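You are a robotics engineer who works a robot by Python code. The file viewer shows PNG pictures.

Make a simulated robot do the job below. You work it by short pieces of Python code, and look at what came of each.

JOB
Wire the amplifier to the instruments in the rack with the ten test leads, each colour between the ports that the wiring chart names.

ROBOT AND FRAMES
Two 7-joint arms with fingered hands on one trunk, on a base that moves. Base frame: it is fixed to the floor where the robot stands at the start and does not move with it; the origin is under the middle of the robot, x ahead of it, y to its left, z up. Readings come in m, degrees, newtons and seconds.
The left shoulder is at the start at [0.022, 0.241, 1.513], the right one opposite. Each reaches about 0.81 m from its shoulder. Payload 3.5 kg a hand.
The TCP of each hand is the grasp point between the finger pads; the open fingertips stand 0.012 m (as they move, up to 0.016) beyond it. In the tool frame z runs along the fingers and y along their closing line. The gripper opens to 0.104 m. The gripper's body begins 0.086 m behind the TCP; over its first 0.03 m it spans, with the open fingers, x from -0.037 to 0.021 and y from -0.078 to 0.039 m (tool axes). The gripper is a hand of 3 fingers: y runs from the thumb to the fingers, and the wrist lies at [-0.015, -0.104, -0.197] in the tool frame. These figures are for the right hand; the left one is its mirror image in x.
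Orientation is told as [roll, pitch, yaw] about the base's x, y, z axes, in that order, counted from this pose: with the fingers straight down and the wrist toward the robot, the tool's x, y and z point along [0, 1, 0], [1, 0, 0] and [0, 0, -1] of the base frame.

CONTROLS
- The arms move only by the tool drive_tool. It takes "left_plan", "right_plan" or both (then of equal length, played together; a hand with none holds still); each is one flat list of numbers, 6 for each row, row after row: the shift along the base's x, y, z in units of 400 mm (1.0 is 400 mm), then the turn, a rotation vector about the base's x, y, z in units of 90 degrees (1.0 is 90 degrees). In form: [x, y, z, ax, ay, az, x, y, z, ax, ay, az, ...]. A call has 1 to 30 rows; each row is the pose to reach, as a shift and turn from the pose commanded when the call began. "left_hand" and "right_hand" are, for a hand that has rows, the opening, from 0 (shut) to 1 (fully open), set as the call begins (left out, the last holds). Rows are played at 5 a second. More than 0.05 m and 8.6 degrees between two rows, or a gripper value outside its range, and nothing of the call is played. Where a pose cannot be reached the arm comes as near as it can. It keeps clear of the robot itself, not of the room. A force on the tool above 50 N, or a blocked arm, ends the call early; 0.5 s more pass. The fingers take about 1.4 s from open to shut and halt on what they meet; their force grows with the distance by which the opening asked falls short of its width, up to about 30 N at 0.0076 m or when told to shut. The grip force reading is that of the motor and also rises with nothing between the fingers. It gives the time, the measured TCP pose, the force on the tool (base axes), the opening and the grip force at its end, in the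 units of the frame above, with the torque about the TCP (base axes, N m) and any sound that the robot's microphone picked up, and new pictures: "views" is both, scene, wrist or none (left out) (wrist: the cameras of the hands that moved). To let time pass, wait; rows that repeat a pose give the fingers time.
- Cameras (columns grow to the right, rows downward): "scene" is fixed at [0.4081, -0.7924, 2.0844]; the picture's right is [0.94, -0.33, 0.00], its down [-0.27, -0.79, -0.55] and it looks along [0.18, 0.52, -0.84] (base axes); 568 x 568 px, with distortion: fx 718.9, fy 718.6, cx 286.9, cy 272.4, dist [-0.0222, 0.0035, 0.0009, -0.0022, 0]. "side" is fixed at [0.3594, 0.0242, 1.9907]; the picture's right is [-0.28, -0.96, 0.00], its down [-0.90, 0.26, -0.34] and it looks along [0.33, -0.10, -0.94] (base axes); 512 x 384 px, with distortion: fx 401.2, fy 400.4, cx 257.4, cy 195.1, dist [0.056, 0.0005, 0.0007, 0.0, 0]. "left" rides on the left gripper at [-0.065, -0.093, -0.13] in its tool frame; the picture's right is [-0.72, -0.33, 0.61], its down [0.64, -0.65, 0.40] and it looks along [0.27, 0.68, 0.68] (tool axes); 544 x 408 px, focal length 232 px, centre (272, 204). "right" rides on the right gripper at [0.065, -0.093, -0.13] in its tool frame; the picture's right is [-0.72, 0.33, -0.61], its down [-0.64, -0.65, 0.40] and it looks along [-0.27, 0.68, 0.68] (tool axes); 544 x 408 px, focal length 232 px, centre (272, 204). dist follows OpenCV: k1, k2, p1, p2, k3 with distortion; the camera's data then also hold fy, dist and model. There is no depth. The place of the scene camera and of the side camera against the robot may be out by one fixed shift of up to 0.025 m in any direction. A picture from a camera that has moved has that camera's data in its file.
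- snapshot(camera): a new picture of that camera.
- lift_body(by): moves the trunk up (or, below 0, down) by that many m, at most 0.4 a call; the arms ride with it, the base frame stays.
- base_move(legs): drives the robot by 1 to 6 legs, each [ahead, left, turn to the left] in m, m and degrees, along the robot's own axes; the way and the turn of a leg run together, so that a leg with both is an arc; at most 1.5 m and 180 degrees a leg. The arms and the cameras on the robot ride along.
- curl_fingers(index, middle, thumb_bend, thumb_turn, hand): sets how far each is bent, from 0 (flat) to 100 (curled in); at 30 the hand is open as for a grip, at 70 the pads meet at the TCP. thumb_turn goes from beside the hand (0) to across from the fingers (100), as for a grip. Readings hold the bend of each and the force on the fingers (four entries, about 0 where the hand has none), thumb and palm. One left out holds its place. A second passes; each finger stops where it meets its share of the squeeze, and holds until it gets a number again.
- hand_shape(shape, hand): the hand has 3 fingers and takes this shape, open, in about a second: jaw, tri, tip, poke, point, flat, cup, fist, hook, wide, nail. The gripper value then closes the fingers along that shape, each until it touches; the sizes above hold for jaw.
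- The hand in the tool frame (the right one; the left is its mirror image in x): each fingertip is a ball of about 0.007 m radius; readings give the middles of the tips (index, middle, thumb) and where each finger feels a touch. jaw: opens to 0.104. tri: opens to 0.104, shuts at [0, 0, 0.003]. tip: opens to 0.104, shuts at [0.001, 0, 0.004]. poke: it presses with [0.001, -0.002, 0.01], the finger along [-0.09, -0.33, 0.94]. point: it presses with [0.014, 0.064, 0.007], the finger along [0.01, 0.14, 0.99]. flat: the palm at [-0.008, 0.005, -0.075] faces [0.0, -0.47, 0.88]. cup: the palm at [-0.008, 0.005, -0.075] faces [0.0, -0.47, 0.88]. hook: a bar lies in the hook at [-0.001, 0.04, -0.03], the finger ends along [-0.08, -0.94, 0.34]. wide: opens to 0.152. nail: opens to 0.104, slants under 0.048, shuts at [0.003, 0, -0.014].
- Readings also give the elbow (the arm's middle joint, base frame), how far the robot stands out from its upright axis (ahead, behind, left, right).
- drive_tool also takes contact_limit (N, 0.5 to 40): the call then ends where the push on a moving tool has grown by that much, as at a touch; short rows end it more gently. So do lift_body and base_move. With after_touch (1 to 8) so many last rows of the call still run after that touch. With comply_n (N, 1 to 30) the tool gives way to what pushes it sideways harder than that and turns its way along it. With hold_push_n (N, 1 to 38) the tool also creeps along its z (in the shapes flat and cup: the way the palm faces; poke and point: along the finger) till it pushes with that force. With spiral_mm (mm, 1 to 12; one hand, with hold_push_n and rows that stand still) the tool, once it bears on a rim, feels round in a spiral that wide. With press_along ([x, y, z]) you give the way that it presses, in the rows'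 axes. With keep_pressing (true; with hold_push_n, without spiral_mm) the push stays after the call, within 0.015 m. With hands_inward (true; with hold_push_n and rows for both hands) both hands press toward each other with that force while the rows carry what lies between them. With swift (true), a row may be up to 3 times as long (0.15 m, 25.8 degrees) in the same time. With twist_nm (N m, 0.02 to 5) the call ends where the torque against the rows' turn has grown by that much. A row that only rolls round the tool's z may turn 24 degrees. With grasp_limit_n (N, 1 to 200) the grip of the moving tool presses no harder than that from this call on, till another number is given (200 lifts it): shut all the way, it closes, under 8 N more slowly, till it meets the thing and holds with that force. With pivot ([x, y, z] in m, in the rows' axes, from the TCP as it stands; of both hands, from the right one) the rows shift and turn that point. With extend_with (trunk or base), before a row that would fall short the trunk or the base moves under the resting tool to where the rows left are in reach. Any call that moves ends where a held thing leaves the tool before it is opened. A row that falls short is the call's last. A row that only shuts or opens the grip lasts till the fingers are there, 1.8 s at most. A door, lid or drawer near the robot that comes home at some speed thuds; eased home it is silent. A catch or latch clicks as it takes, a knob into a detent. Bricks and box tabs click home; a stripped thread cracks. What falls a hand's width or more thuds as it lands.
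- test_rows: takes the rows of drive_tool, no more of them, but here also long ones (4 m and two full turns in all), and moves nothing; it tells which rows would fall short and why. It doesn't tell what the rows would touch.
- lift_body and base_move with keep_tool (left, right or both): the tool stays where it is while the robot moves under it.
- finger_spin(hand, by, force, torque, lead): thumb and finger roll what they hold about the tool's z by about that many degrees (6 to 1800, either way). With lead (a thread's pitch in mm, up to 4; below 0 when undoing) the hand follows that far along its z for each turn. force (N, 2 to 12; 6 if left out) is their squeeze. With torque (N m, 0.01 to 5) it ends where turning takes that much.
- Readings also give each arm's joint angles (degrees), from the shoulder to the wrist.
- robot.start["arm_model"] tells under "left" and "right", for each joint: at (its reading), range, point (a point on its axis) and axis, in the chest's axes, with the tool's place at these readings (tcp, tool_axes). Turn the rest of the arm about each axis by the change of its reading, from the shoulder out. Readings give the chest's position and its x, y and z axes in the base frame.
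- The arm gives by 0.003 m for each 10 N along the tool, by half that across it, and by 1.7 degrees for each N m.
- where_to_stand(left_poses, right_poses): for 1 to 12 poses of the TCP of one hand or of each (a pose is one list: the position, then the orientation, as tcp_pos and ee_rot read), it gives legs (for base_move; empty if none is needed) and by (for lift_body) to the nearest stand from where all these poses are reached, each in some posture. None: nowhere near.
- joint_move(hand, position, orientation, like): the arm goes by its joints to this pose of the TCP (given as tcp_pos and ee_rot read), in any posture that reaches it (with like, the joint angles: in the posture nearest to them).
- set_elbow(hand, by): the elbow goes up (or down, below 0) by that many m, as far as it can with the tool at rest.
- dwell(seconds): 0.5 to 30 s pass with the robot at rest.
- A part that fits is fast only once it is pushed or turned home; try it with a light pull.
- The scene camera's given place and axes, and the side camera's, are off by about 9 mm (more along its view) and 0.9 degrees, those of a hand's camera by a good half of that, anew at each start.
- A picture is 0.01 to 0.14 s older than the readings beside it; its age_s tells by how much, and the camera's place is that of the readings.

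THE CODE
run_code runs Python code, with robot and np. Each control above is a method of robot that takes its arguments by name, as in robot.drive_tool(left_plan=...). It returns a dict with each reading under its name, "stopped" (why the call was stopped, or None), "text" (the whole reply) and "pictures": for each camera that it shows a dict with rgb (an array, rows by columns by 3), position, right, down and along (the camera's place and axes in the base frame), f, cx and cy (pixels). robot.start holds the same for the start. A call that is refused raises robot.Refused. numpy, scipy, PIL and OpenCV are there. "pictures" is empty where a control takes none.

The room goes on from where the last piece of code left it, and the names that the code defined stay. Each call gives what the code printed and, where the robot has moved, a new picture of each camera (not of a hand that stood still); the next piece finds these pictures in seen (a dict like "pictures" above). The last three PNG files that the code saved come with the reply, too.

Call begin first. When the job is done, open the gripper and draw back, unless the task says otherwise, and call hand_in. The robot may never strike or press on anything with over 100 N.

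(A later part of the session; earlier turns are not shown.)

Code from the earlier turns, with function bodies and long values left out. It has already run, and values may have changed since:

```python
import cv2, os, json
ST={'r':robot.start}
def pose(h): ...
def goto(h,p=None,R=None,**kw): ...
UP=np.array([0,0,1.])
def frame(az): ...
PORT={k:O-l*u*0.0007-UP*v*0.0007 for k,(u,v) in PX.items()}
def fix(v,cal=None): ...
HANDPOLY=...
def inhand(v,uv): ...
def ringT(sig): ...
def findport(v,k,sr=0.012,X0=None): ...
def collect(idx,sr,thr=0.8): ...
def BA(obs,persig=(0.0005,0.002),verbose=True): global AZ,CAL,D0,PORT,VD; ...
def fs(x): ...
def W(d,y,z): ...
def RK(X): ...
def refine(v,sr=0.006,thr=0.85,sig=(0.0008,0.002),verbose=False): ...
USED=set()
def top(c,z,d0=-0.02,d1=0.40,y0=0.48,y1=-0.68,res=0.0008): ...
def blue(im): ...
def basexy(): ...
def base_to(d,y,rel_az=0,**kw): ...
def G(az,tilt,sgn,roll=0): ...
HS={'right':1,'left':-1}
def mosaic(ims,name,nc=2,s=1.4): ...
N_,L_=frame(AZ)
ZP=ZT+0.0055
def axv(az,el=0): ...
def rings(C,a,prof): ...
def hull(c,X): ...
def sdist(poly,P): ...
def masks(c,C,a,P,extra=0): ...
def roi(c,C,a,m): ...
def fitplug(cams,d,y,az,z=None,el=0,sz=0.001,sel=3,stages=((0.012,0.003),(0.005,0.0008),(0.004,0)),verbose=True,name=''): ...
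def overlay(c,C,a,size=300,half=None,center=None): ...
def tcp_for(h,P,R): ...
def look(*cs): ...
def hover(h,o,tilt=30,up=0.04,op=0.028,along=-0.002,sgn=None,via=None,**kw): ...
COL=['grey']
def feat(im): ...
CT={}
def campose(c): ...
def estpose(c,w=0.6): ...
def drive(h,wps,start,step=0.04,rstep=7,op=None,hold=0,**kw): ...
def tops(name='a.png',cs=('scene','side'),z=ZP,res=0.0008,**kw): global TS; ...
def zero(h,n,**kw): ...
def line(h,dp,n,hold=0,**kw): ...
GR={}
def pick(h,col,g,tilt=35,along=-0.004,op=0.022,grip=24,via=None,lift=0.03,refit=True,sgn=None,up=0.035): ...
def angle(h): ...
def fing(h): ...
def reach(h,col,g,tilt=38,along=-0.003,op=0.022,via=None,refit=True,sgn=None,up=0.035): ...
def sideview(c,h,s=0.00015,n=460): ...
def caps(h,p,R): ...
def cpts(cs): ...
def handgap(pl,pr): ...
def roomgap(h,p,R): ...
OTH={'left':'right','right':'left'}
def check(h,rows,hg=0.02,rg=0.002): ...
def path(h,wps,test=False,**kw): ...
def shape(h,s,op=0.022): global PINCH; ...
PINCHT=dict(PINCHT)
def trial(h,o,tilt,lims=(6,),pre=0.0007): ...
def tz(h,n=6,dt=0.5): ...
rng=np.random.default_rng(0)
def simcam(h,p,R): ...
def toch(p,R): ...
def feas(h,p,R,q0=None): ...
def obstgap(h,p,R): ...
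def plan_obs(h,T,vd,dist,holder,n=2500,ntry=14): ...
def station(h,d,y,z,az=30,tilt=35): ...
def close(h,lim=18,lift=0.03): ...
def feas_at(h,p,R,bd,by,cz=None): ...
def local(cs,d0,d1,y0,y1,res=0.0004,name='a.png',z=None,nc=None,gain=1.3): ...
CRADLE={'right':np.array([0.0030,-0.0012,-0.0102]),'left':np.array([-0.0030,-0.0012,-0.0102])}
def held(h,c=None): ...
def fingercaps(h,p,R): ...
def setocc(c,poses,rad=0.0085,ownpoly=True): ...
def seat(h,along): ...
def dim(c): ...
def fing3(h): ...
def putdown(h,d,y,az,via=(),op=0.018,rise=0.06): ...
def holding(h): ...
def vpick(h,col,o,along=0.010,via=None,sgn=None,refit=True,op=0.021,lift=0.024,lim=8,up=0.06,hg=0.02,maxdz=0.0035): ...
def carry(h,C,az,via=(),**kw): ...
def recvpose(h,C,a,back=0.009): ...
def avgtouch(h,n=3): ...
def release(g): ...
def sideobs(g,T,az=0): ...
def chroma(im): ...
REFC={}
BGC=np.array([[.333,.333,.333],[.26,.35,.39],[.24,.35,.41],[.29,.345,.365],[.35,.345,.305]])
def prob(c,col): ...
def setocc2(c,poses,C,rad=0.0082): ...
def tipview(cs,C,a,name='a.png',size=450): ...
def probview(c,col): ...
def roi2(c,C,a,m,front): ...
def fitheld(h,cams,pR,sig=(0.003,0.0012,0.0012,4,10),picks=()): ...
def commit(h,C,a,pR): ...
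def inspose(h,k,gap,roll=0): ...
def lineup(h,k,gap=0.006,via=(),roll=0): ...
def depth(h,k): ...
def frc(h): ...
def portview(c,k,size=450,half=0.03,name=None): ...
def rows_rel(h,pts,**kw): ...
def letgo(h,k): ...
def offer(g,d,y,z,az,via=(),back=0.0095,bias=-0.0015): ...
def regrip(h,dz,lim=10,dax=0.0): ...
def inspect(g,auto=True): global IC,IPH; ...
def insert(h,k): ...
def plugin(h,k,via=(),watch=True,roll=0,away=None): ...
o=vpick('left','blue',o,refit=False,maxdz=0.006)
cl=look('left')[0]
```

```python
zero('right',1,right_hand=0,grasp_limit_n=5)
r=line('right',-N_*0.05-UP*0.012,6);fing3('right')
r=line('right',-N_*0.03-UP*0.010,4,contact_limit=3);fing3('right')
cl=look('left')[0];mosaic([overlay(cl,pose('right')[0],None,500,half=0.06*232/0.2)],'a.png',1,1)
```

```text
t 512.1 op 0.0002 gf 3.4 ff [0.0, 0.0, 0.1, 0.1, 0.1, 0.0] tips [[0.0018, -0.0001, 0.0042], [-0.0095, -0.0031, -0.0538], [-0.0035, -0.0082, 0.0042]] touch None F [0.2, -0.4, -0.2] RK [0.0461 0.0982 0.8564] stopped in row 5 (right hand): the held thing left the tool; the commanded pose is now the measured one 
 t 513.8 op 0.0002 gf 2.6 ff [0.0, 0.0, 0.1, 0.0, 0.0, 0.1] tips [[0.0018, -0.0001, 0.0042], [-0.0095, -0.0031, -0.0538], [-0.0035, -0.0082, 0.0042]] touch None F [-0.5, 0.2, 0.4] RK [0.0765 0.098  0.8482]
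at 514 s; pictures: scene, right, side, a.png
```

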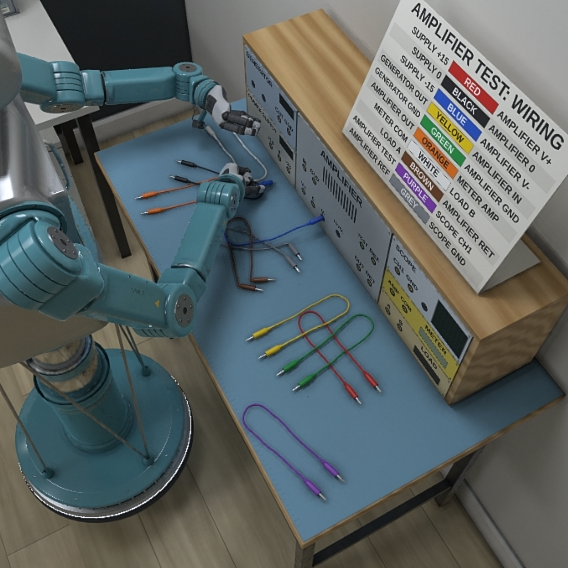

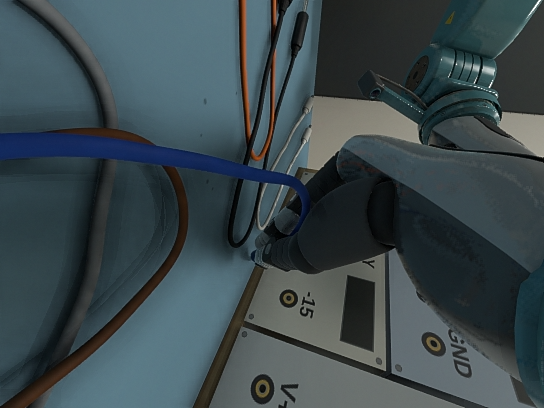

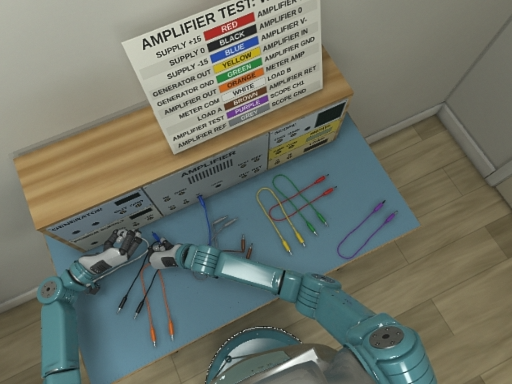

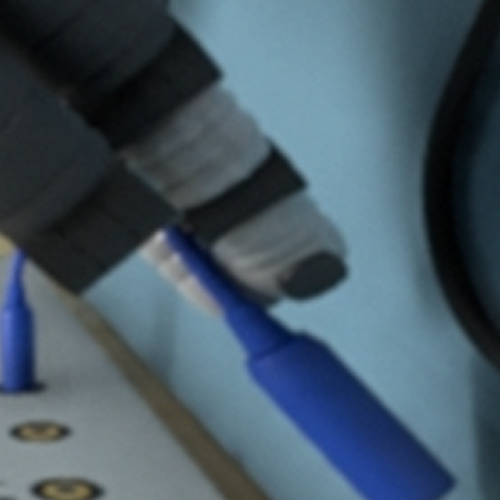

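```python
p,R=pose('right');path('right',[(W(0.085,0.05,0.862),R),(W(0.115,0.04,0.840),R)],step=0.015)
zero('right',4,right_hand=0.03/0.104);line('right',UP*0.07-N_*0.02,3)
goto('right',W(0.10,0.03,0.92),G(-10,0,1));shape('right','nail')
goto('left',W(0.15,0.26,0.98),G(-10,50,-1));shape('left','tip',0.024)
TS=look('right','scene','side');local(TS[::2],0.02,0.26,0.22,-0.14,0.0005)
```

```text
at 530 s; pictures: scene, right, left, side, a.png
```

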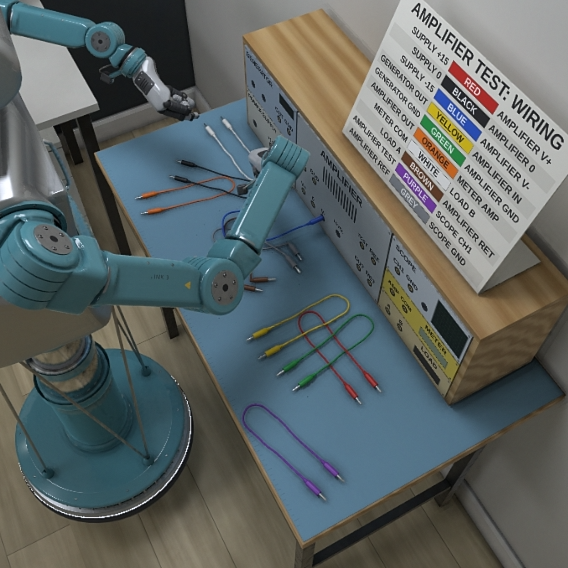

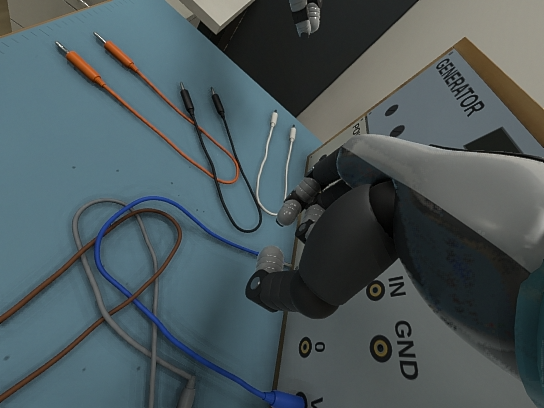

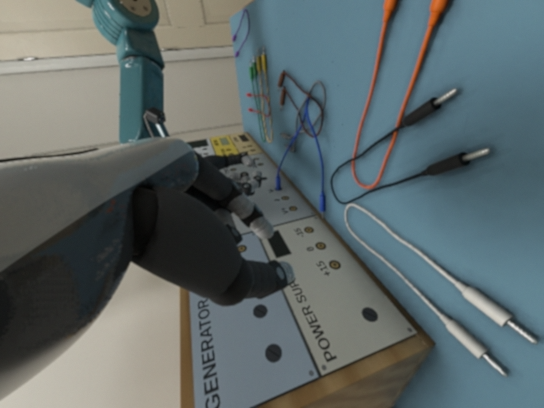

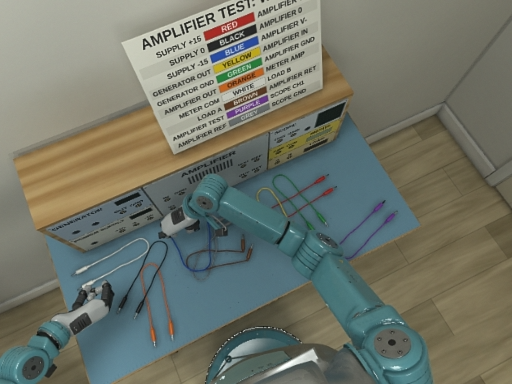

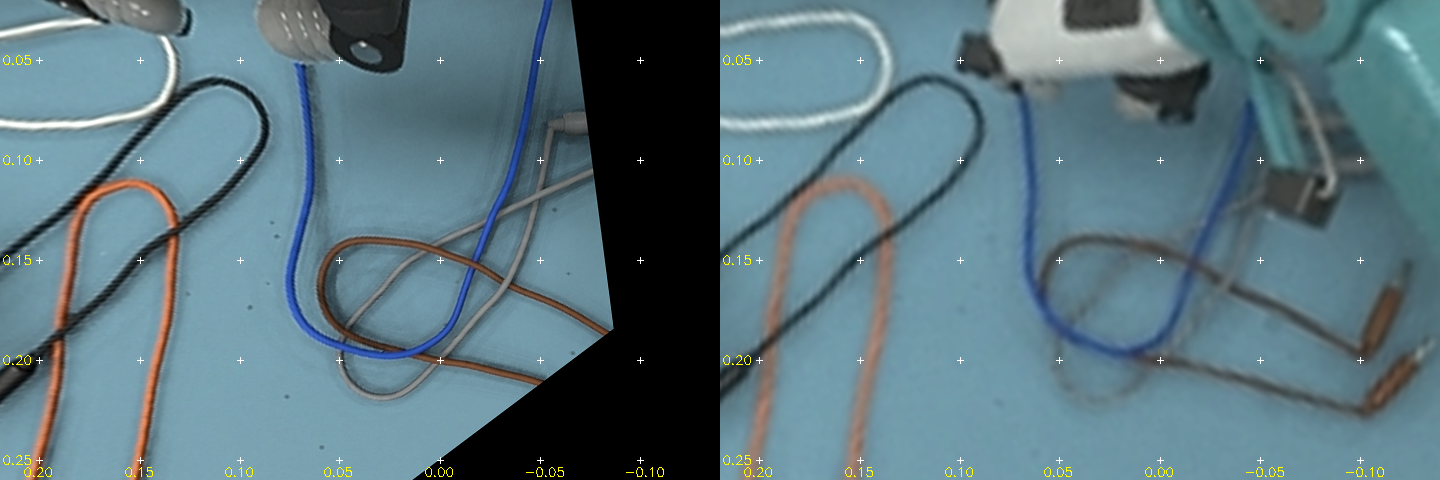

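```python
goto('right',W(0.06,0.05,0.90),G(0,30,1))
TS=look('right','left');COL[0]='blue';o=fitplug(TS,0.03,0.069,0,sz=0.0005,sel=1)
mosaic([overlay(c,o['C'],o['a'],350) for c in TS],'a.png',2,1)
```

```text
d 0.0309 y 0.0731 z 0.8258 az 8.6 el 2.0 [('right', 0.71), ('left', 0.77)]
at 532 s; pictures: scene, right, side, a.png
```

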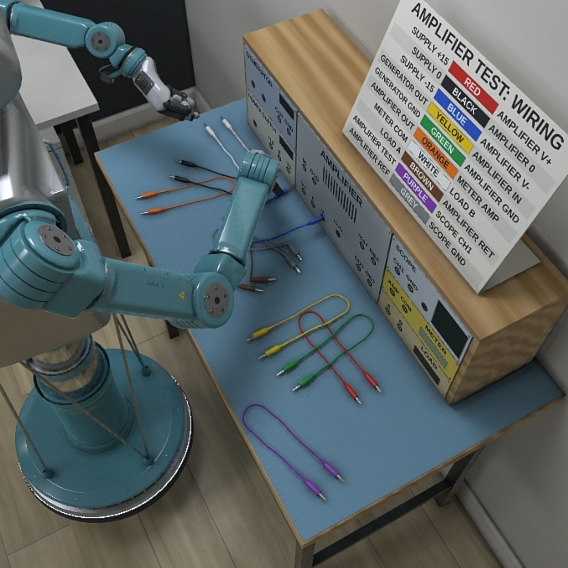

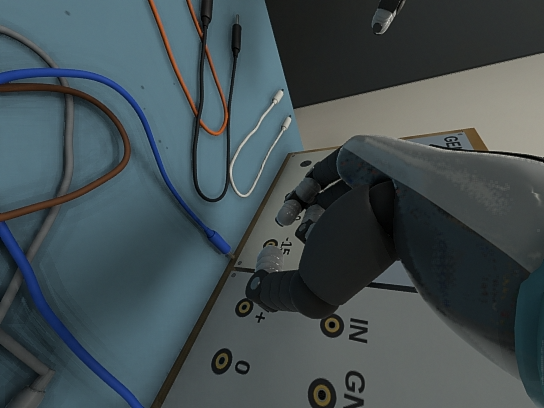

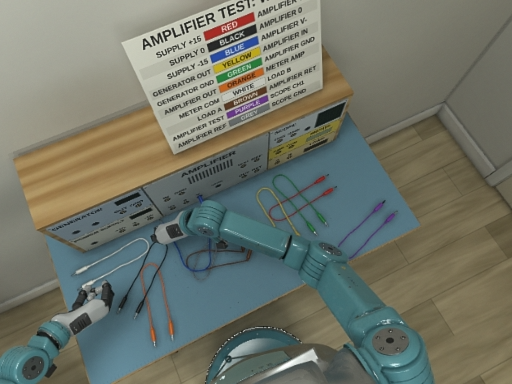

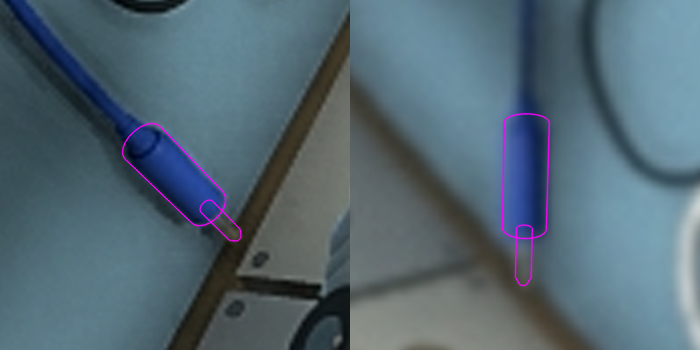

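```python
def shove(h,col,o,d,y,az,tilt=28):
    shape(h,'nail');o2=reach(h,col,o,tilt=tilt,along=-0.004,refit=False,up=0.02)
    if not o2:raise RuntimeError('reach')
    zero(h,4,**{h+'_hand':0},grasp_limit_n=7);line(h,[0,0,0.004],1);fing(h)
    p,R=pose(h);g=GR[h];R2=G(az,tilt,HS[h]);p2=W(d,y,ZP)-R2@g['C'];p2[2]=p[2]
    goto(h,p2,R2,step=0.015);fing(h);line(h,[0,0,-0.003],1)
    zero(h,3,**{h+'_hand':0.02/0.104});line(h,UP*0.06,3)
def offer(g,d,y,z,az,via=(),back=0.0095,bias=-0.001):
    h=OTH[g];carry(g,W(d,y,z),az,via=via);seat(g,GR[g]['s'])
    C,a=held(g);p,R=recvpose(h,C,a,back)
    path(h,[(p-R[:,2]*0.06,R),(p-R[:,2]*0.035,R)],hg=0.005,op=0.024/0.104)
    cg,ch=look(g,h);pg,ph=estpose(cg),estpose(ch);seat(g,GR[g]['s']);C,a=held(g,cg)
    for c in(cg,ch):setocc2(c,{g:pg,h:ph},C)
    C,a=fitheld(g,[cg,ch] if GR[g]['col'] not in('grey','white','black') else [cg],pg,sig=(0.002,0.001,0.001,3,8))
    mosaic([overlay(c,C,a,250) for c in(cg,ch)],'o.png',2,1)
    p,R=recvpose(h,C+UP*bias,a,back)
    r=drive(h,[(p-R[:,2]*0.015,R),(p,R)],ph,step=0.008,contact_limit=3.0)
    if r['stopped']:print(r['stopped'])
    GR[h]=dict(col=GR[g]['col'],sgn=HS[h],a=R.T@a,s=-back)
    return center(h)
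def measure(h,n=3):
    R=pose(h)[1];t=avgtouch(h,n);g=GR[h]
    if t is None:return None
    m=(t[0]+t[1])/2;c=0.5*(t[2]+t[3])/2+0.5*PINCHT[h];off=(m-c)@(R.T@UP)
    g['C']=m+0.6*off*(R.T@UP)-g['a']*g['s'];print(' off %.1f'%(off*1000),ST['r'][h+'_finger forces'][0],end=';');return off
def center(h,lim=8,first=True):
    g=OTH[h];off=0
    for i in range(6):
        if i or not first:
            zero(h,2,**{h+'_hand':0.016/0.104});line(h,UP*float(np.clip(1.2*off,-0.004,0.004)),1)
        zero(h,4,**{h+'_hand':0},grasp_limit_n=lim)
        if not(holding(h) and holding(g)):fing(h);fing(g);raise RuntimeError('no grip at hand-over')
        off=measure(h)
        if abs(off)<0.00075:print();return off
    raise RuntimeError('not centred')
def insert(h,k):
    r=line(h,N_*0.022,11,contact_limit=3.0);dp=depth(h,k);print('first touch',dp,frc(h),r.get('heard',''))
    if dp[0]>-0.0025:
        line(h,-N_*0.005,1);raise RuntimeError('pin met the face')
    snap_='snap' in str(r.get('heard',''));side=-HS[h]*L_
    zero(h,2,**{h+'_hand':0},grasp_limit_n=14)
    for i in range(8):
        if snap_:break
        F=frc(h);b=(N_+side*0.12)*(0.005 if F[0]<8 else 0.002)+(L_*F[1]+UP*F[2])*0.0005*(i>0);w=0.0007 if F[0]<5 else 0.0013
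        n=6;pts=[b*min(1,(j+1)/4)+w*(np.cos(j*1.26)*L_+np.sin(j*1.26)*UP) for j in range(n)]+[b,b,b]
        r=rows_rel(h,pts);F=frc(h);snap_='snap' in str(r.get('heard',''));print(' push',depth(h,k),F,angle(h),r.get('heard',''),r['stopped'] or '')
        if not holding(h):raise RuntimeError('lost while pushing')
        if F[0]>15:break
    if not snap_:raise RuntimeError('no snap')
    if frc(h)[0]<4:line(h,(N_+side*0.12)*0.003,1,hold=2);print(' seat',depth(h,k),frc(h))
shove('right','blue',o,0.092,0.025,-32)
TS=look('right','left');o=fitplug(TS,0.092,0.025,-32,sz=0.0005,sel=1)
mosaic([overlay(c,o['C'],o['a'],350) for c in TS],'a.png',2,1)
```

```text
touch dz 0.0007 [[0.0056, 0.0136, -0.0072], None, None] True
 op 0.0054 gf 3.1 ff 3.6 3.6 tips [0.0039, 0.0087, -0.0145] [0.0025, -0.0128, -0.0145] touch [[0.0025, 0.0032, -0.0096], None, [0.0011, -0.007, -0.0111]] ang [42, 30] F [0.0, -0.4, -0.5] RK [0.0259 0.0752 0.8195]  
 op 0.0054 gf 3.0 ff 2.6 3.0 tips [0.0036, 0.0083, -0.0141] [0.0025, -0.0128, -0.0145] touch [[0.0023, 0.0034, -0.0099], None, [0.0015, -0.0072, -0.0111]] ang [41, 31] F [0.1, -0.3, -0.4] RK [0.0875 0.0219 0.8204]  
 d 0.1054 y 0.0093 z 0.8260 az 1.7 el 0.4 [('right', 0.03), ('left', 0.03)]
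at 544 s; pictures: scene, right, side, a.png
```

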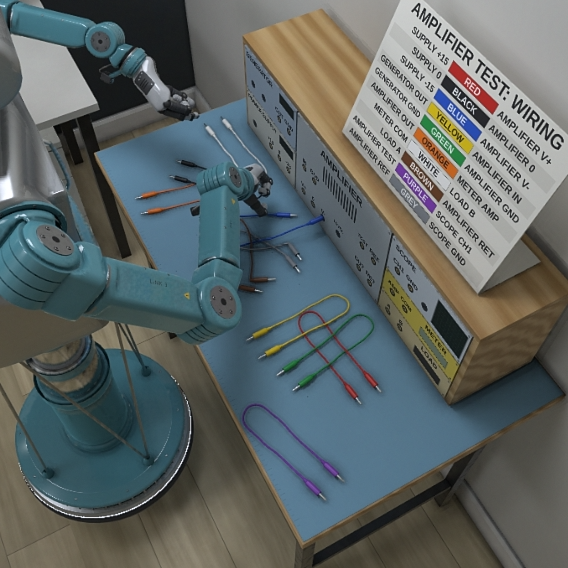

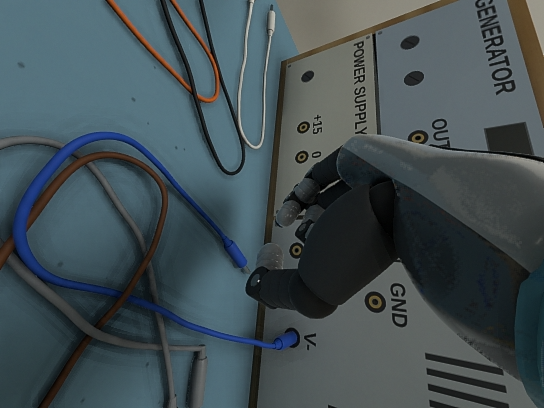

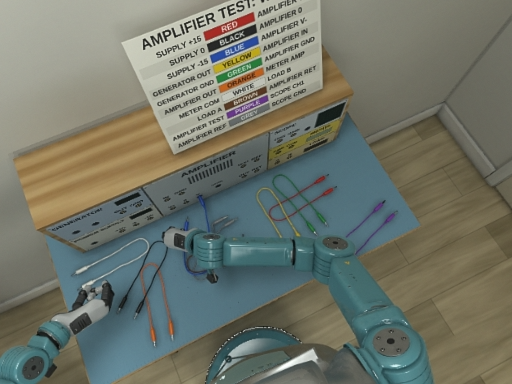

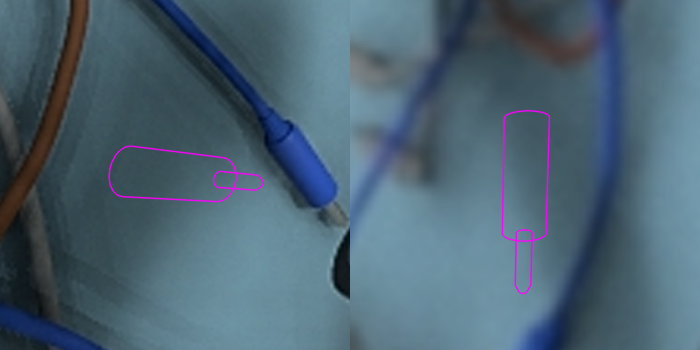

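```python
def findplug(cams,col,d,y,rad=0.05,azr=None,show=True):
    COL[0]=col;res=0.001;n=int(rad/res)+36;c=dict(cams[0]);pb=prob(c,col);c['rgb']=pb.astype(np.float32)
    im=top(c,ZP,d-n*res,d+n*res,y+n*res,y-n*res,res);best_=(-9,)
    g=np.arange(-32,33)*res;U,V=np.meshgrid(g,g)
    for az in (range(0,360,8) if azr is None else range(int(azr[0]),int(azr[1]),6)):
        s=-V*np.cos(np.radians(az))-U*np.sin(np.radians(az));t=np.abs(U*np.cos(np.radians(az))-V*np.sin(np.radians(az)))
        pos=((abs(s)<0.015)&(t<0.0055))|((s<0)&(s>-0.023)&(t<0.003));neg=(s>-0.02)&(s<0.027)&(t<0.012)&~pos
        T=(pos/pos.sum()-neg/neg.sum()).astype(np.float32);sc=cv2.matchTemplate(im,T,cv2.TM_CCORR);j,i=np.unravel_index(sc.argmax(),sc.shape)
        if sc.max()>best_[0]:best_=(sc.max(),d+(j+32-n)*res,y-(i+32-n)*res,az)
    az=(best_[3]+180)%360-180
    o=fitplug(cams,best_[1],best_[2],az,sz=0.0008,sel=2,stages=((0.007,0.0015),(0.004,0)),name='%s %.2f'%(col,best_[0]))
    if show:mosaic([overlay(c,o['C'],o['a'],250) for c in cams],'f.png',len(cams),1)
    return o
o=findplug(TS,'blue',0.07,0.01)
```

```text
blue 0.85 d 0.0571 y 0.0176 z 0.8260 az -32.3 el 2.4 [('right', 0.76), ('left', 0.86)]
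at 544 s; pictures: f.png
```

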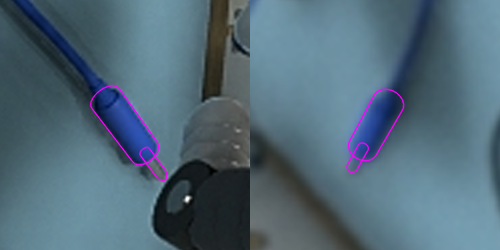

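```python
R=G(o['az'],0,1);P=o['C']+0.009*o['a'];print(roomgap('right',P-R@CRADLE['right']+UP*0.03,R))
o=vpick('right','blue',o,along=0.009,refit=False,up=0.04)
off=offer('right',0.125,0.07,0.89,-20,via=[(W(0.085,0.03,0.86),-30)])
C,a=inspect('right')
```

```text
-0.0001971876841023526
Traceback (most recent call last):
  File "code51", line 13, in vpick
    path(h,wps,op=op/0.104,hg=hg);c=look(h)[0];o2=o
    ~~~~^^^^^^^^^^^^^^^^^^^^^^^^^
  File "code37", line 5, in path
    r=_path1(h,wps,test=test,**kw)
  File "code36", line 27, in path
    if not test:check(h,mkrows(h,wps,0.02,7),hg)
                ~~~~~^^^^^^^^^^^^^^^^^^^^^^^^^^^
  File "code36", line 24, in check
    if g1<hg or g2<rg:raise RuntimeError('clearance: hands %.3f room %.3f'%(g1,g2))
                      ^^^^^^^^^^^^^^^^^^^^^^^^^^^^^^^^^^^^^^^^^^^^^^^^^^^^^^^^^^^^^
RuntimeError: clearance: hands 0.166 room -0.000
at 544 s; pictures: scene, side
```

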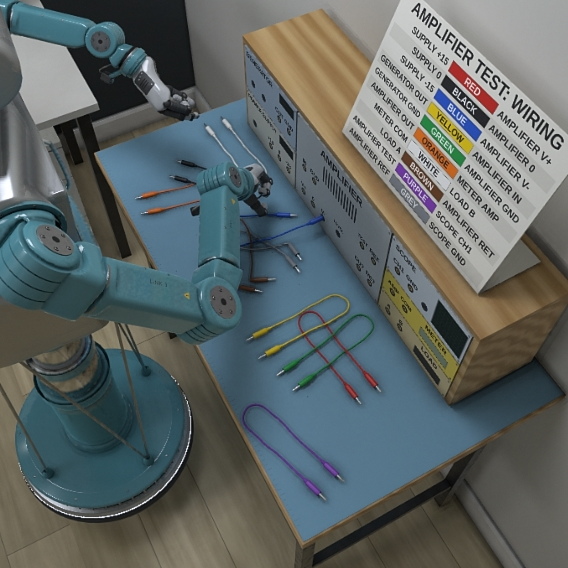

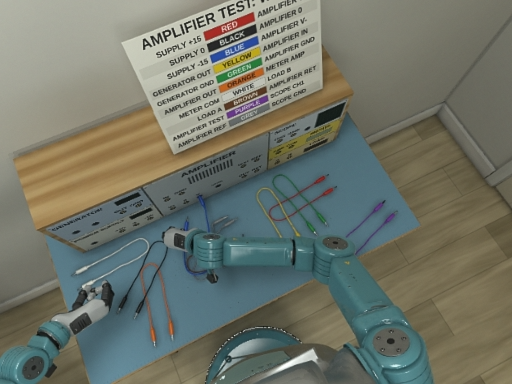

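```python
RG=[0.002]
def check(h,rows,hg=0.02):
    po=pose(OTH[h]);g1=min(handgap((p,R),po) if h=='left' else handgap(po,(p,R)) for p,R in rows);g2=min(roomgap(h,p,R) for p,R in rows)
    if g1<hg or g2<RG[0]:raise RuntimeError('clearance: hands %.3f room %.3f'%(g1,g2))
RG[0]=-0.004
R=G(o['az'],0,1);p=o['C']+0.009*o['a']-R@CRADLE['right']+UP*0.04
goto('right',p-N_*0.02,R);r=goto('right',p,R,contact_limit=3);print(r['stopped'])
o=vpick('right','blue',o,along=0.009,refit=False,up=0.04)
off=offer('right',0.125,0.07,0.89,-20,via=[(W(0.085,0.03,0.86),-30)]);RG[0]=0.002
C,a=inspect('right')
```

```text
None
touch dz 0.0008 [[0.0057, 0.0127, -0.006], None, None] True
 op 0.0062 gf 8.1 ff 6.1 6.0 tips [0.0043, 0.0082, -0.0142] [0.0014, -0.0117, -0.016] touch [[0.0032, 0.0041, -0.0149], None, [0.0024, -0.0057, -0.0152]] ang [-10, 8] F [0.7, 0.3, 0.2] RK [0.0473 0.0131 0.8358]  
 op 0.0061 gf 8.3 ff 6.1 5.9 tips [0.0043, 0.0082, -0.0142] [0.0014, -0.0117, -0.016] touch [[0.003, 0.0037, -0.0135], None, [0.003, -0.0057, -0.0143]] ang [9, 16] F [-0.6, 0.2, 0.0] RK [0.1128 0.0659 0.8782]  
held fit [ 2.5  0.5 -0.8  3.1  3.3] [('right', 0.019), ('left', 0.058)] tip [0.0919 0.0594 0.8943] az -16.7 el 3.2
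 off 0.2 6.5;
obs [ 17.93  31.12   8.41   0.17 256.15 149.56] marg 33 [0.0408 0.0409 0.8927] 151
 op 0.0065 gf 8.6 ff 6.8 6.8 tips [-0.0015, 0.0107, 0.0033] [-0.0016, -0.0104, 0.0033] touch [[-0.0013, 0.0063, 0.0037], None, [-0.0009, -0.004, 0.003]] ang [5, -3] F [0.6, -0.1, -0.1] RK [0.134  0.0723 0.8939]  
 op 0.0064 gf 8.3 ff 6.8 6.9 tips [-0.0015, 0.0107, 0.0033] [-0.0021, -0.0098, 0.0024] touch [[-0.0017, 0.0066, 0.0038], None, [-0.0021, -0.0027, 0.0027]] ang [7, 2] F [-0.6, 0.4, -0.3] RK [0.134  0.0723 0.894 ]  
held fit [-1.1  0.6 -0.1 -5.7  3.4] [('right', 0.02), ('right', 0.021)] tip [0.0931 0.0621 0.8907] az -11.3 el -0.1
at 567 s; pictures: scene, right, left, side, o.png, a.png
```

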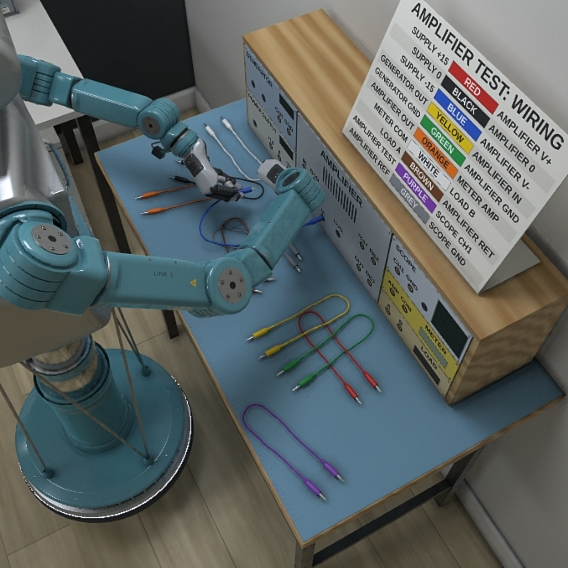

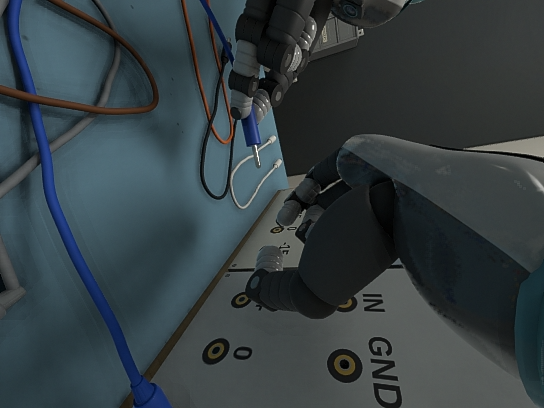

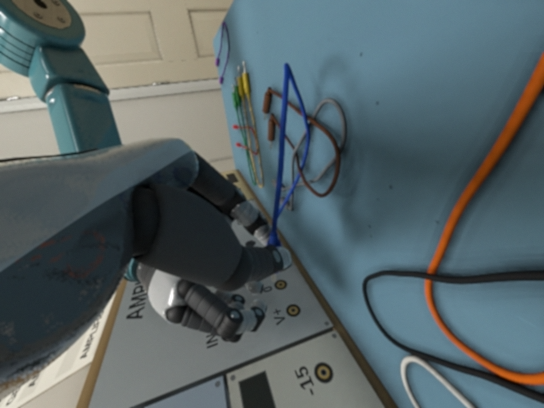

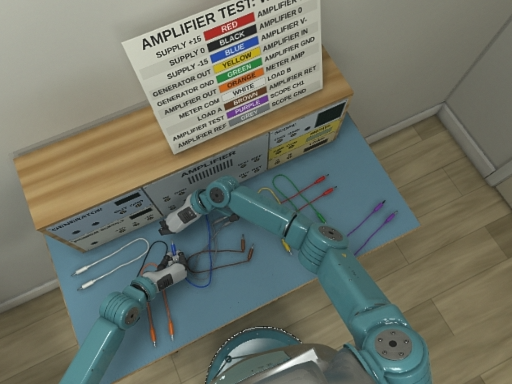

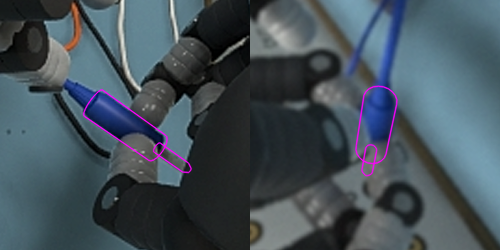

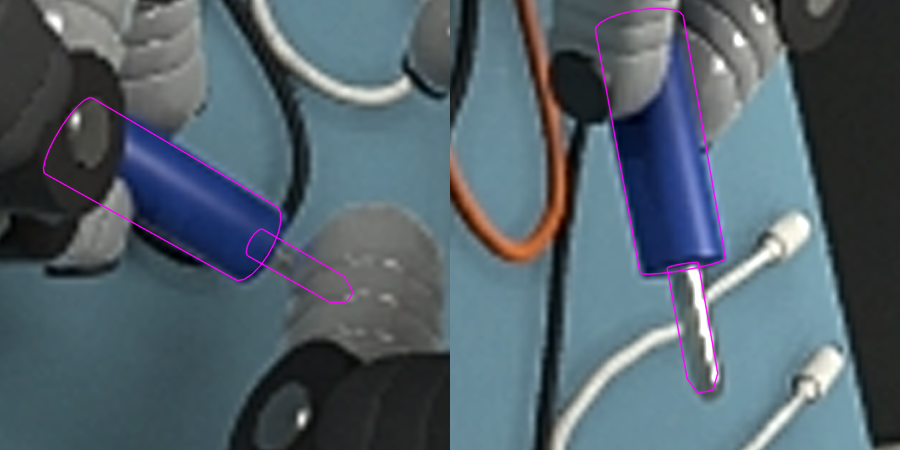

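```python
plugin('left','S-')
```

```text
obs [ 40.53  72.42  30.11   0.2   78.99 285.05] marg 19 [0.0498 0.0726 0.9806] 136
corr [-0.0003  0.0003  0.0002]
 op 0.0075 gf 7.9 ff 7.3 7.4 tips [-0.0006, 0.0099, 0.0033] [-0.0009, -0.0104, 0.0024] touch [[-0.0011, 0.0064, 0.0028], None, [-0.0012, -0.0041, 0.0029]] ang [-8, 5] F [-0.5, -0.5, 0.7] RK [0.0472 0.1002 0.866 ]  
tip - port [ 0.0058 -0.0002 -0.0001]
first touch [-0.0054 -0.0013  0.0003] [0.1 0.5 0. ] 
 push [-0.0076 -0.0009 -0.0002] [2.9 0.5 0.3] [-23, 14]  
 push [-0.0096 -0.0007  0.0001] [ 5.8 -1.4  0.2] [-6, 6]  
 push [-0.0142 -0.0012 -0.0015] [11.6 -0.5  2. ] [-10, 2]  
 push [-0.0172 -0.0006  0.0002] [ 7.9 -0.7 -0.2] [-9, 2] snap
at 586 s; pictures: scene, right, left, side, b.png
```

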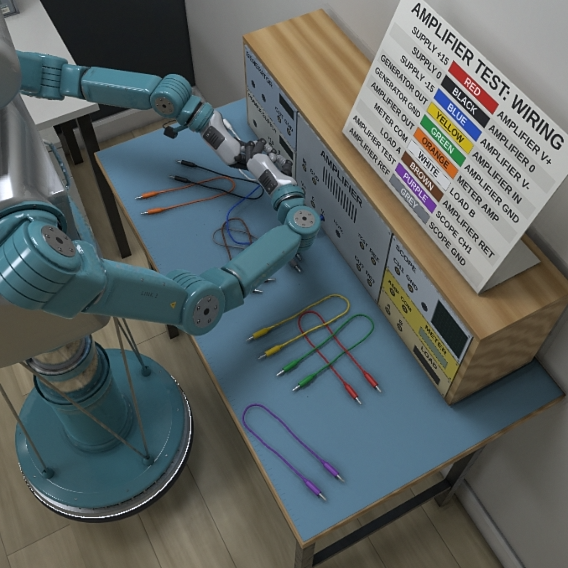

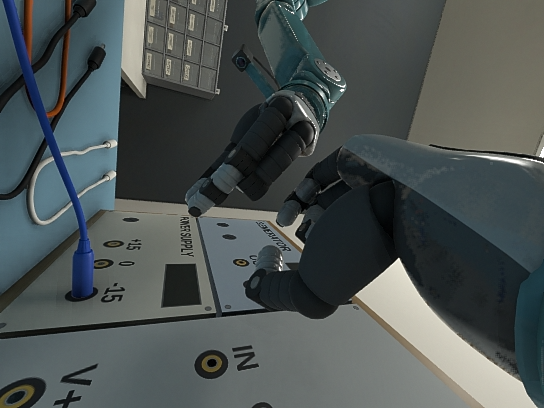

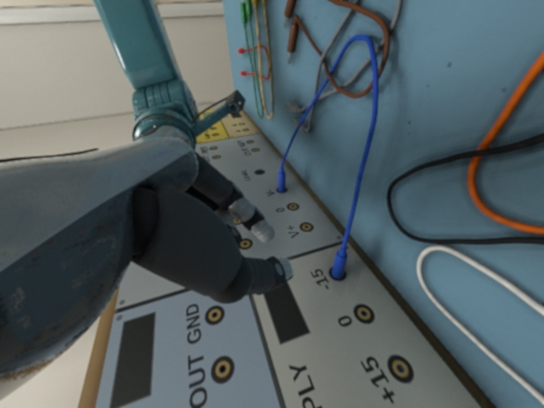

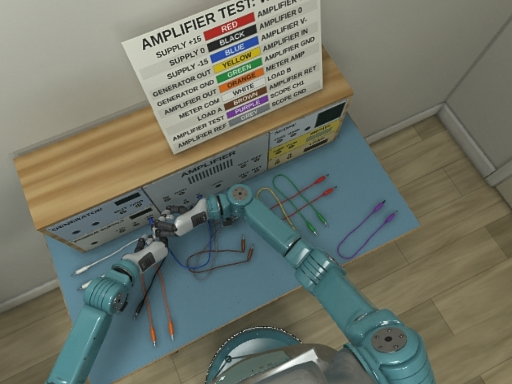

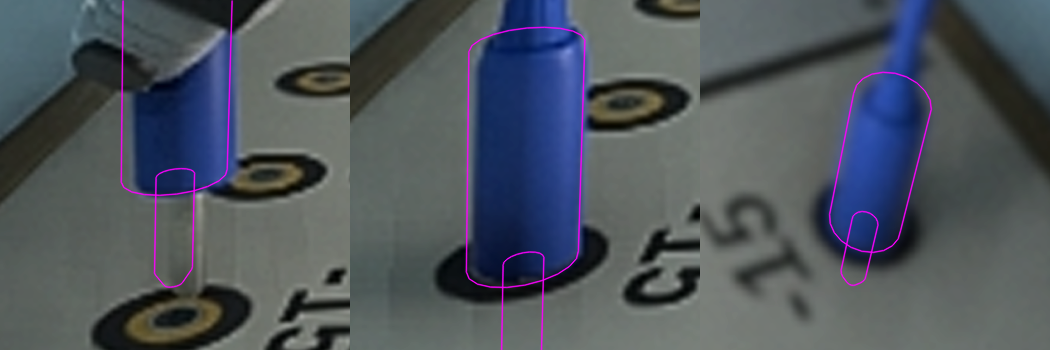

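```python
print(handgap(pose('left'),pose('right')))
p,R=pose('right');path('right',[(p-L_*0.08-N_*0.03,R),(W(0.16,-0.12,1.0),G(20,50,1))],hg=0.0)
goto('left',W(0.13,0.27,0.93),G(80,0,-1));shape('left','nail');shape('right','tip',0.024)
_hg=handgap
def plan_obs(h,T,vd,dist,holder,n=2500,ntry=14,also=()):
    vd=np.array(vd,float);vd=-N_*vd[0]+L_*vd[1]+UP*vd[2];vd/=np.linalg.norm(vd);s=HS[h];cand=[];t,Rm=CT[h]
    for i in range(n):
        az,tilt,roll=s*rng.uniform(-40,70),rng.uniform(-10,75),rng.uniform(-35,35);R=G(az,tilt,s,roll)
        v=vd+rng.normal(0,0.12,3);v/=np.linalg.norm(v);D=dist*rng.uniform(1,1.6);p=T+v*D-R@t
        x=(R@Rm).T@(-v)
        if x[2]<0.5:continue
        u,w=272+232.5*x[0]/x[2]*s,204+232.5*x[1]/x[2]
        if not(60<u<400 and 45<w<360) or cv2.pointPolygonTest(HANDPOLY,(float(u),float(w)),True)>-35:continue
        if obstgap(h,p,R)<0.015:continue
        if min((handgap((p,R),hh) if h=='left' else handgap(hh,(p,R))) for hh in [holder]+list(also))<0.033:continue
        cand.append((D/dist+2.5*np.linalg.norm(v-vd)+abs(roll)/100+abs(az-s*15)/200+abs(tilt-35)/200,p,R,(az,tilt,roll,D,u,w)))
    cand.sort(key=lambda c:c[0])
    for c in cand[:ntry]:
        m,q=feas(h,c[1],c[2])
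        if m>10:return c[1],c[2]
    print('no observer pose',len(cand))
def plugin(h,k,via=(),watch=True,roll=0,away=None,fixz=True):
    g=OTH[h];pi=inspose(h,k,0.006,roll);t=path(h,list(via)+[pi,inspose(h,k,-0.02,roll)],test=True)['text']
    if not t.startswith('every row'):raise RuntimeError(t)
    p,R=pose(g);s=HS[g];pr=pi[0]-N_*0.025+UP*0.065
    ob=away or (watch and plan_obs(g,PORT[k]-N_*0.008,(0.6,-s,0.25),0.2,pi,n=4000,also=[(pr,pi[1]),pose(h)]))
    if not ob:ob=(W(0.16,RK(PORT[k])[1]-s*0.25,1.04),G(s*10,40,s));fixz=False
    path(g,[(p-s*L_*0.04+UP*0.05-N_*0.02,R),ob],hg=0.008)
    C,a,ch=lineup(h,k,via=via,roll=roll);cg=look(g)[0];ph=estpose(ch,0.75)
    if fixz:
        setocc2(cg,{h:ph},C);C2,a2=fitheld(h,[cg],ph,sig=(0.001,0.0003,0.001,0.7,2.5));dz=(C2+a2*0.031-C-a*0.031)[2]
        if abs(dz)<0.003:commit(h,C2,a2,ph);drive(h,[inspose(h,k,0.006,roll)],ph);C,a=C2,a2
        else:
            tipview([cg],C2,a2,'b.png');raise RuntimeError('watcher disagrees')
    im=overlay(cg,C,a,300,half=0.03*232/np.linalg.norm(C-cg['position']),center=C+a*0.015);mosaic([im],'b.png',1,1)
    finish(h,k,im)
def finish(h,k,im=None):
    insert(h,k);letgo(h,k)
    cs=look(OTH[h],h);mosaic(([im] if im is not None else [])+[portview(c,k,300,0.03) for c in cs],'b.png',3,1)
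TS=look('left','scene','side');o=findplug(TS[:1],'black',0.21,0.221,rad=0.012,azr=(110,150))
local(TS[::2],0.02,0.33,0.32,0.0,0.0005)
```

```text
0.004334395478709369
black 0.40 d 0.2127 y 0.2182 z 0.8253 az 131.4 el 0.4 [('left', 0.36)]
at 601 s; pictures: scene, right, left, side, f.png, a.png
```

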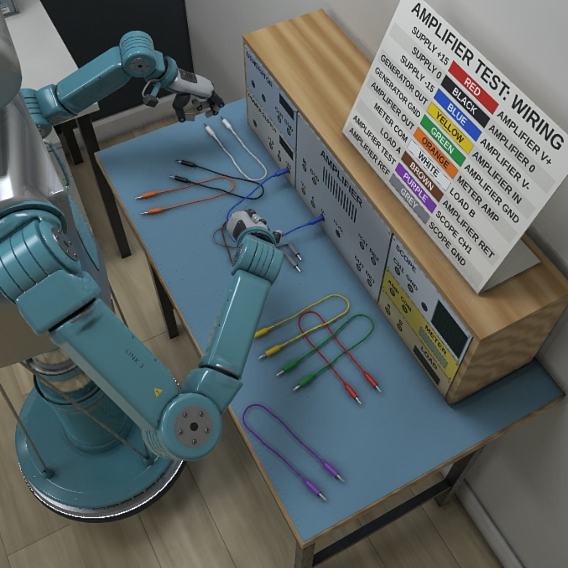

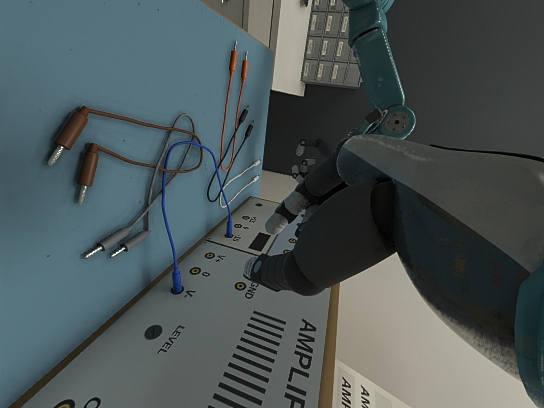

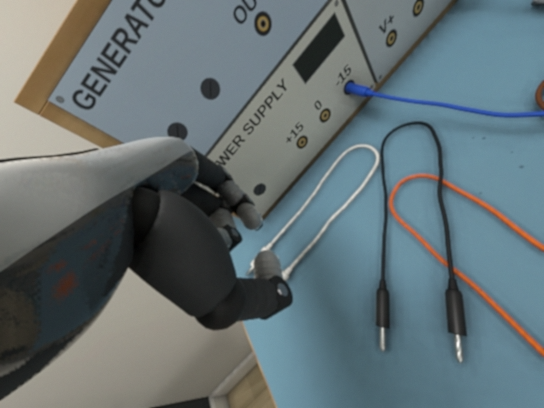

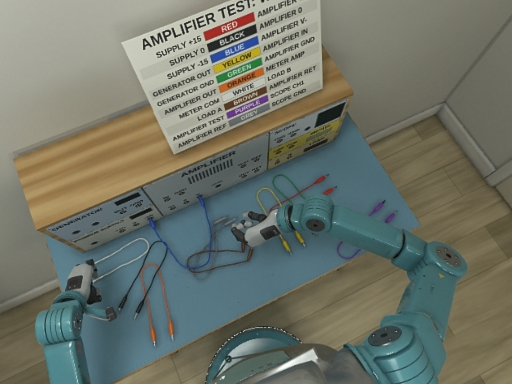

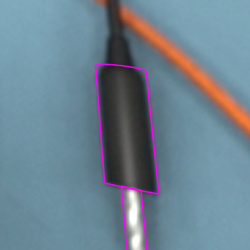

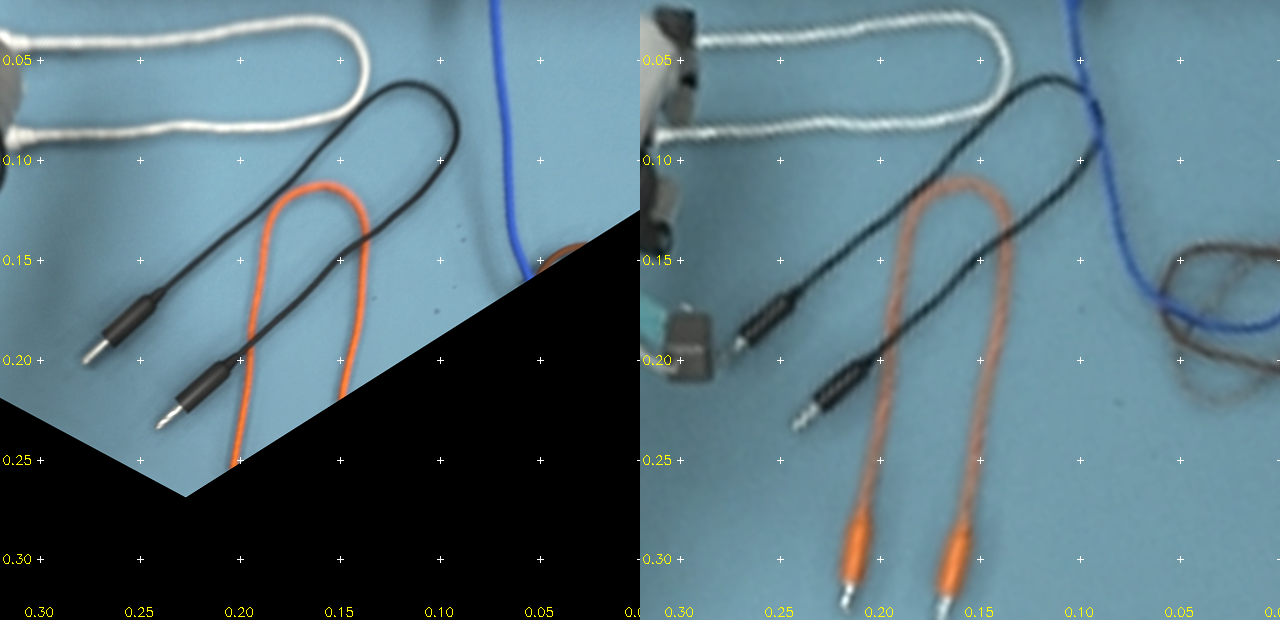

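```python
def prob(c,col):
    im=c['rgb'].astype(np.float32);f=chroma(im);s=im.sum(-1)
    if col in('grey','white','black'):
        neutral=np.clip((0.085-(f[...,2]-f[...,0]))/0.06+0.0,0,1)*np.clip((0.05-(f[...,0]-f[...,2]))/0.02,0,1)
        if col=='black':return np.maximum(neutral*np.clip((290-s)/80+0.5,0,1),np.clip((90-s)/40+0.5,0,1))
        return neutral
    bg=np.vstack([BGC]+[REFC[k] for k in REFC if k not in(col,'grey','white','black')])
    dfg=np.linalg.norm(f-REFC[col],axis=-1);dbg=np.min([np.linalg.norm(f-b,axis=-1) for b in bg],0)
    return np.clip((dbg/(dbg+dfg)-0.45)*2.5+0.5,0,1)*(s>25)
def letgo(h,k):
    for i in range(4):
        r=zero(h,2);F=frc(h)
        if abs(F[0])<1.5:break
        line(h,-N_*np.clip(F[0]/1400,-0.005,0.005),1)
    zero(h,3,**{h+'_hand':0.016/0.104},grasp_limit_n=10);p,R=pose(h)
    line(h,-R[:,2]*0.015+UP*0.012,2);line(h,-N_*0.03+UP*0.04,2);USED.add(k)
o=vpick('left','black',o,refit=False)
off=offer('left',0.145,0.03,0.925,25,via=[(W(0.24,0.24,0.94),120),(W(0.2,0.13,0.96),70)])
C,a=inspect('left')
```

```text
touch dz 0.0003 [[-0.0061, 0.0142, -0.0069], None, None] True
 op 0.0059 gf 8.5 ff 6.0 5.9 tips [-0.004, 0.0077, -0.0144] [-0.0018, -0.0116, -0.0163] touch [[-0.003, 0.003, -0.0119], None, [-0.0027, -0.0066, -0.0142]] ang [28, 23] F [-0.1, 0.4, 0.0] RK [0.2206 0.2307 0.836 ]  
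 op 0.0053 gf 8.0 ff 5.5 5.5 tips [-0.004, 0.0077, -0.0144] [-0.0018, -0.0116, -0.0163] touch [[-0.0024, 0.0033, -0.011], None, [-0.0021, -0.0063, -0.0128]] ang [38, 33] F [-0.3, 0.8, -0.8] RK [0.1313 0.0345 0.9149]  
held fit [  3.8   0.2   0.8   0.2 -12.8] [('left', 0.067)] tip [0.1137 0.0448 0.9322] az 24.8 el 12.7
 off 1.6 8.0; off 0.6 8.3;
 op 0.0032 gf 7.8 ff 7.9 8.0 tips [0.0015, 0.0105, 0.0049] [0.0011, -0.0107, 0.0032] touch [[-0.0002, 0.0047, 0.0032], None, [-0.0007, -0.0052, 0.0029]] ang [-16, -3] F [-0.2, -0.2, 0.0] RK [0.1519 0.0254 0.9261]  
 op 0.0033 gf 8.1 ff 8.0 8.4 tips [0.0015, 0.0105, 0.0049] [0.0011, -0.0107, 0.0032] touch [[0.0, 0.0055, 0.0031], None, [-0.0003, -0.005, 0.0028]] ang [-20, -4] F [0.4, 0.9, -0.2] RK [0.152  0.0254 0.9262]  
held fit [-5.9  0.5  0.1 -3.  -7.3] [('left', 0.081), ('left', 0.048)] tip [0.1174 0.0401 0.928 ] az 21.4 el 5.2
at 632 s; pictures: scene, right, left, side, o.png, a.png
```

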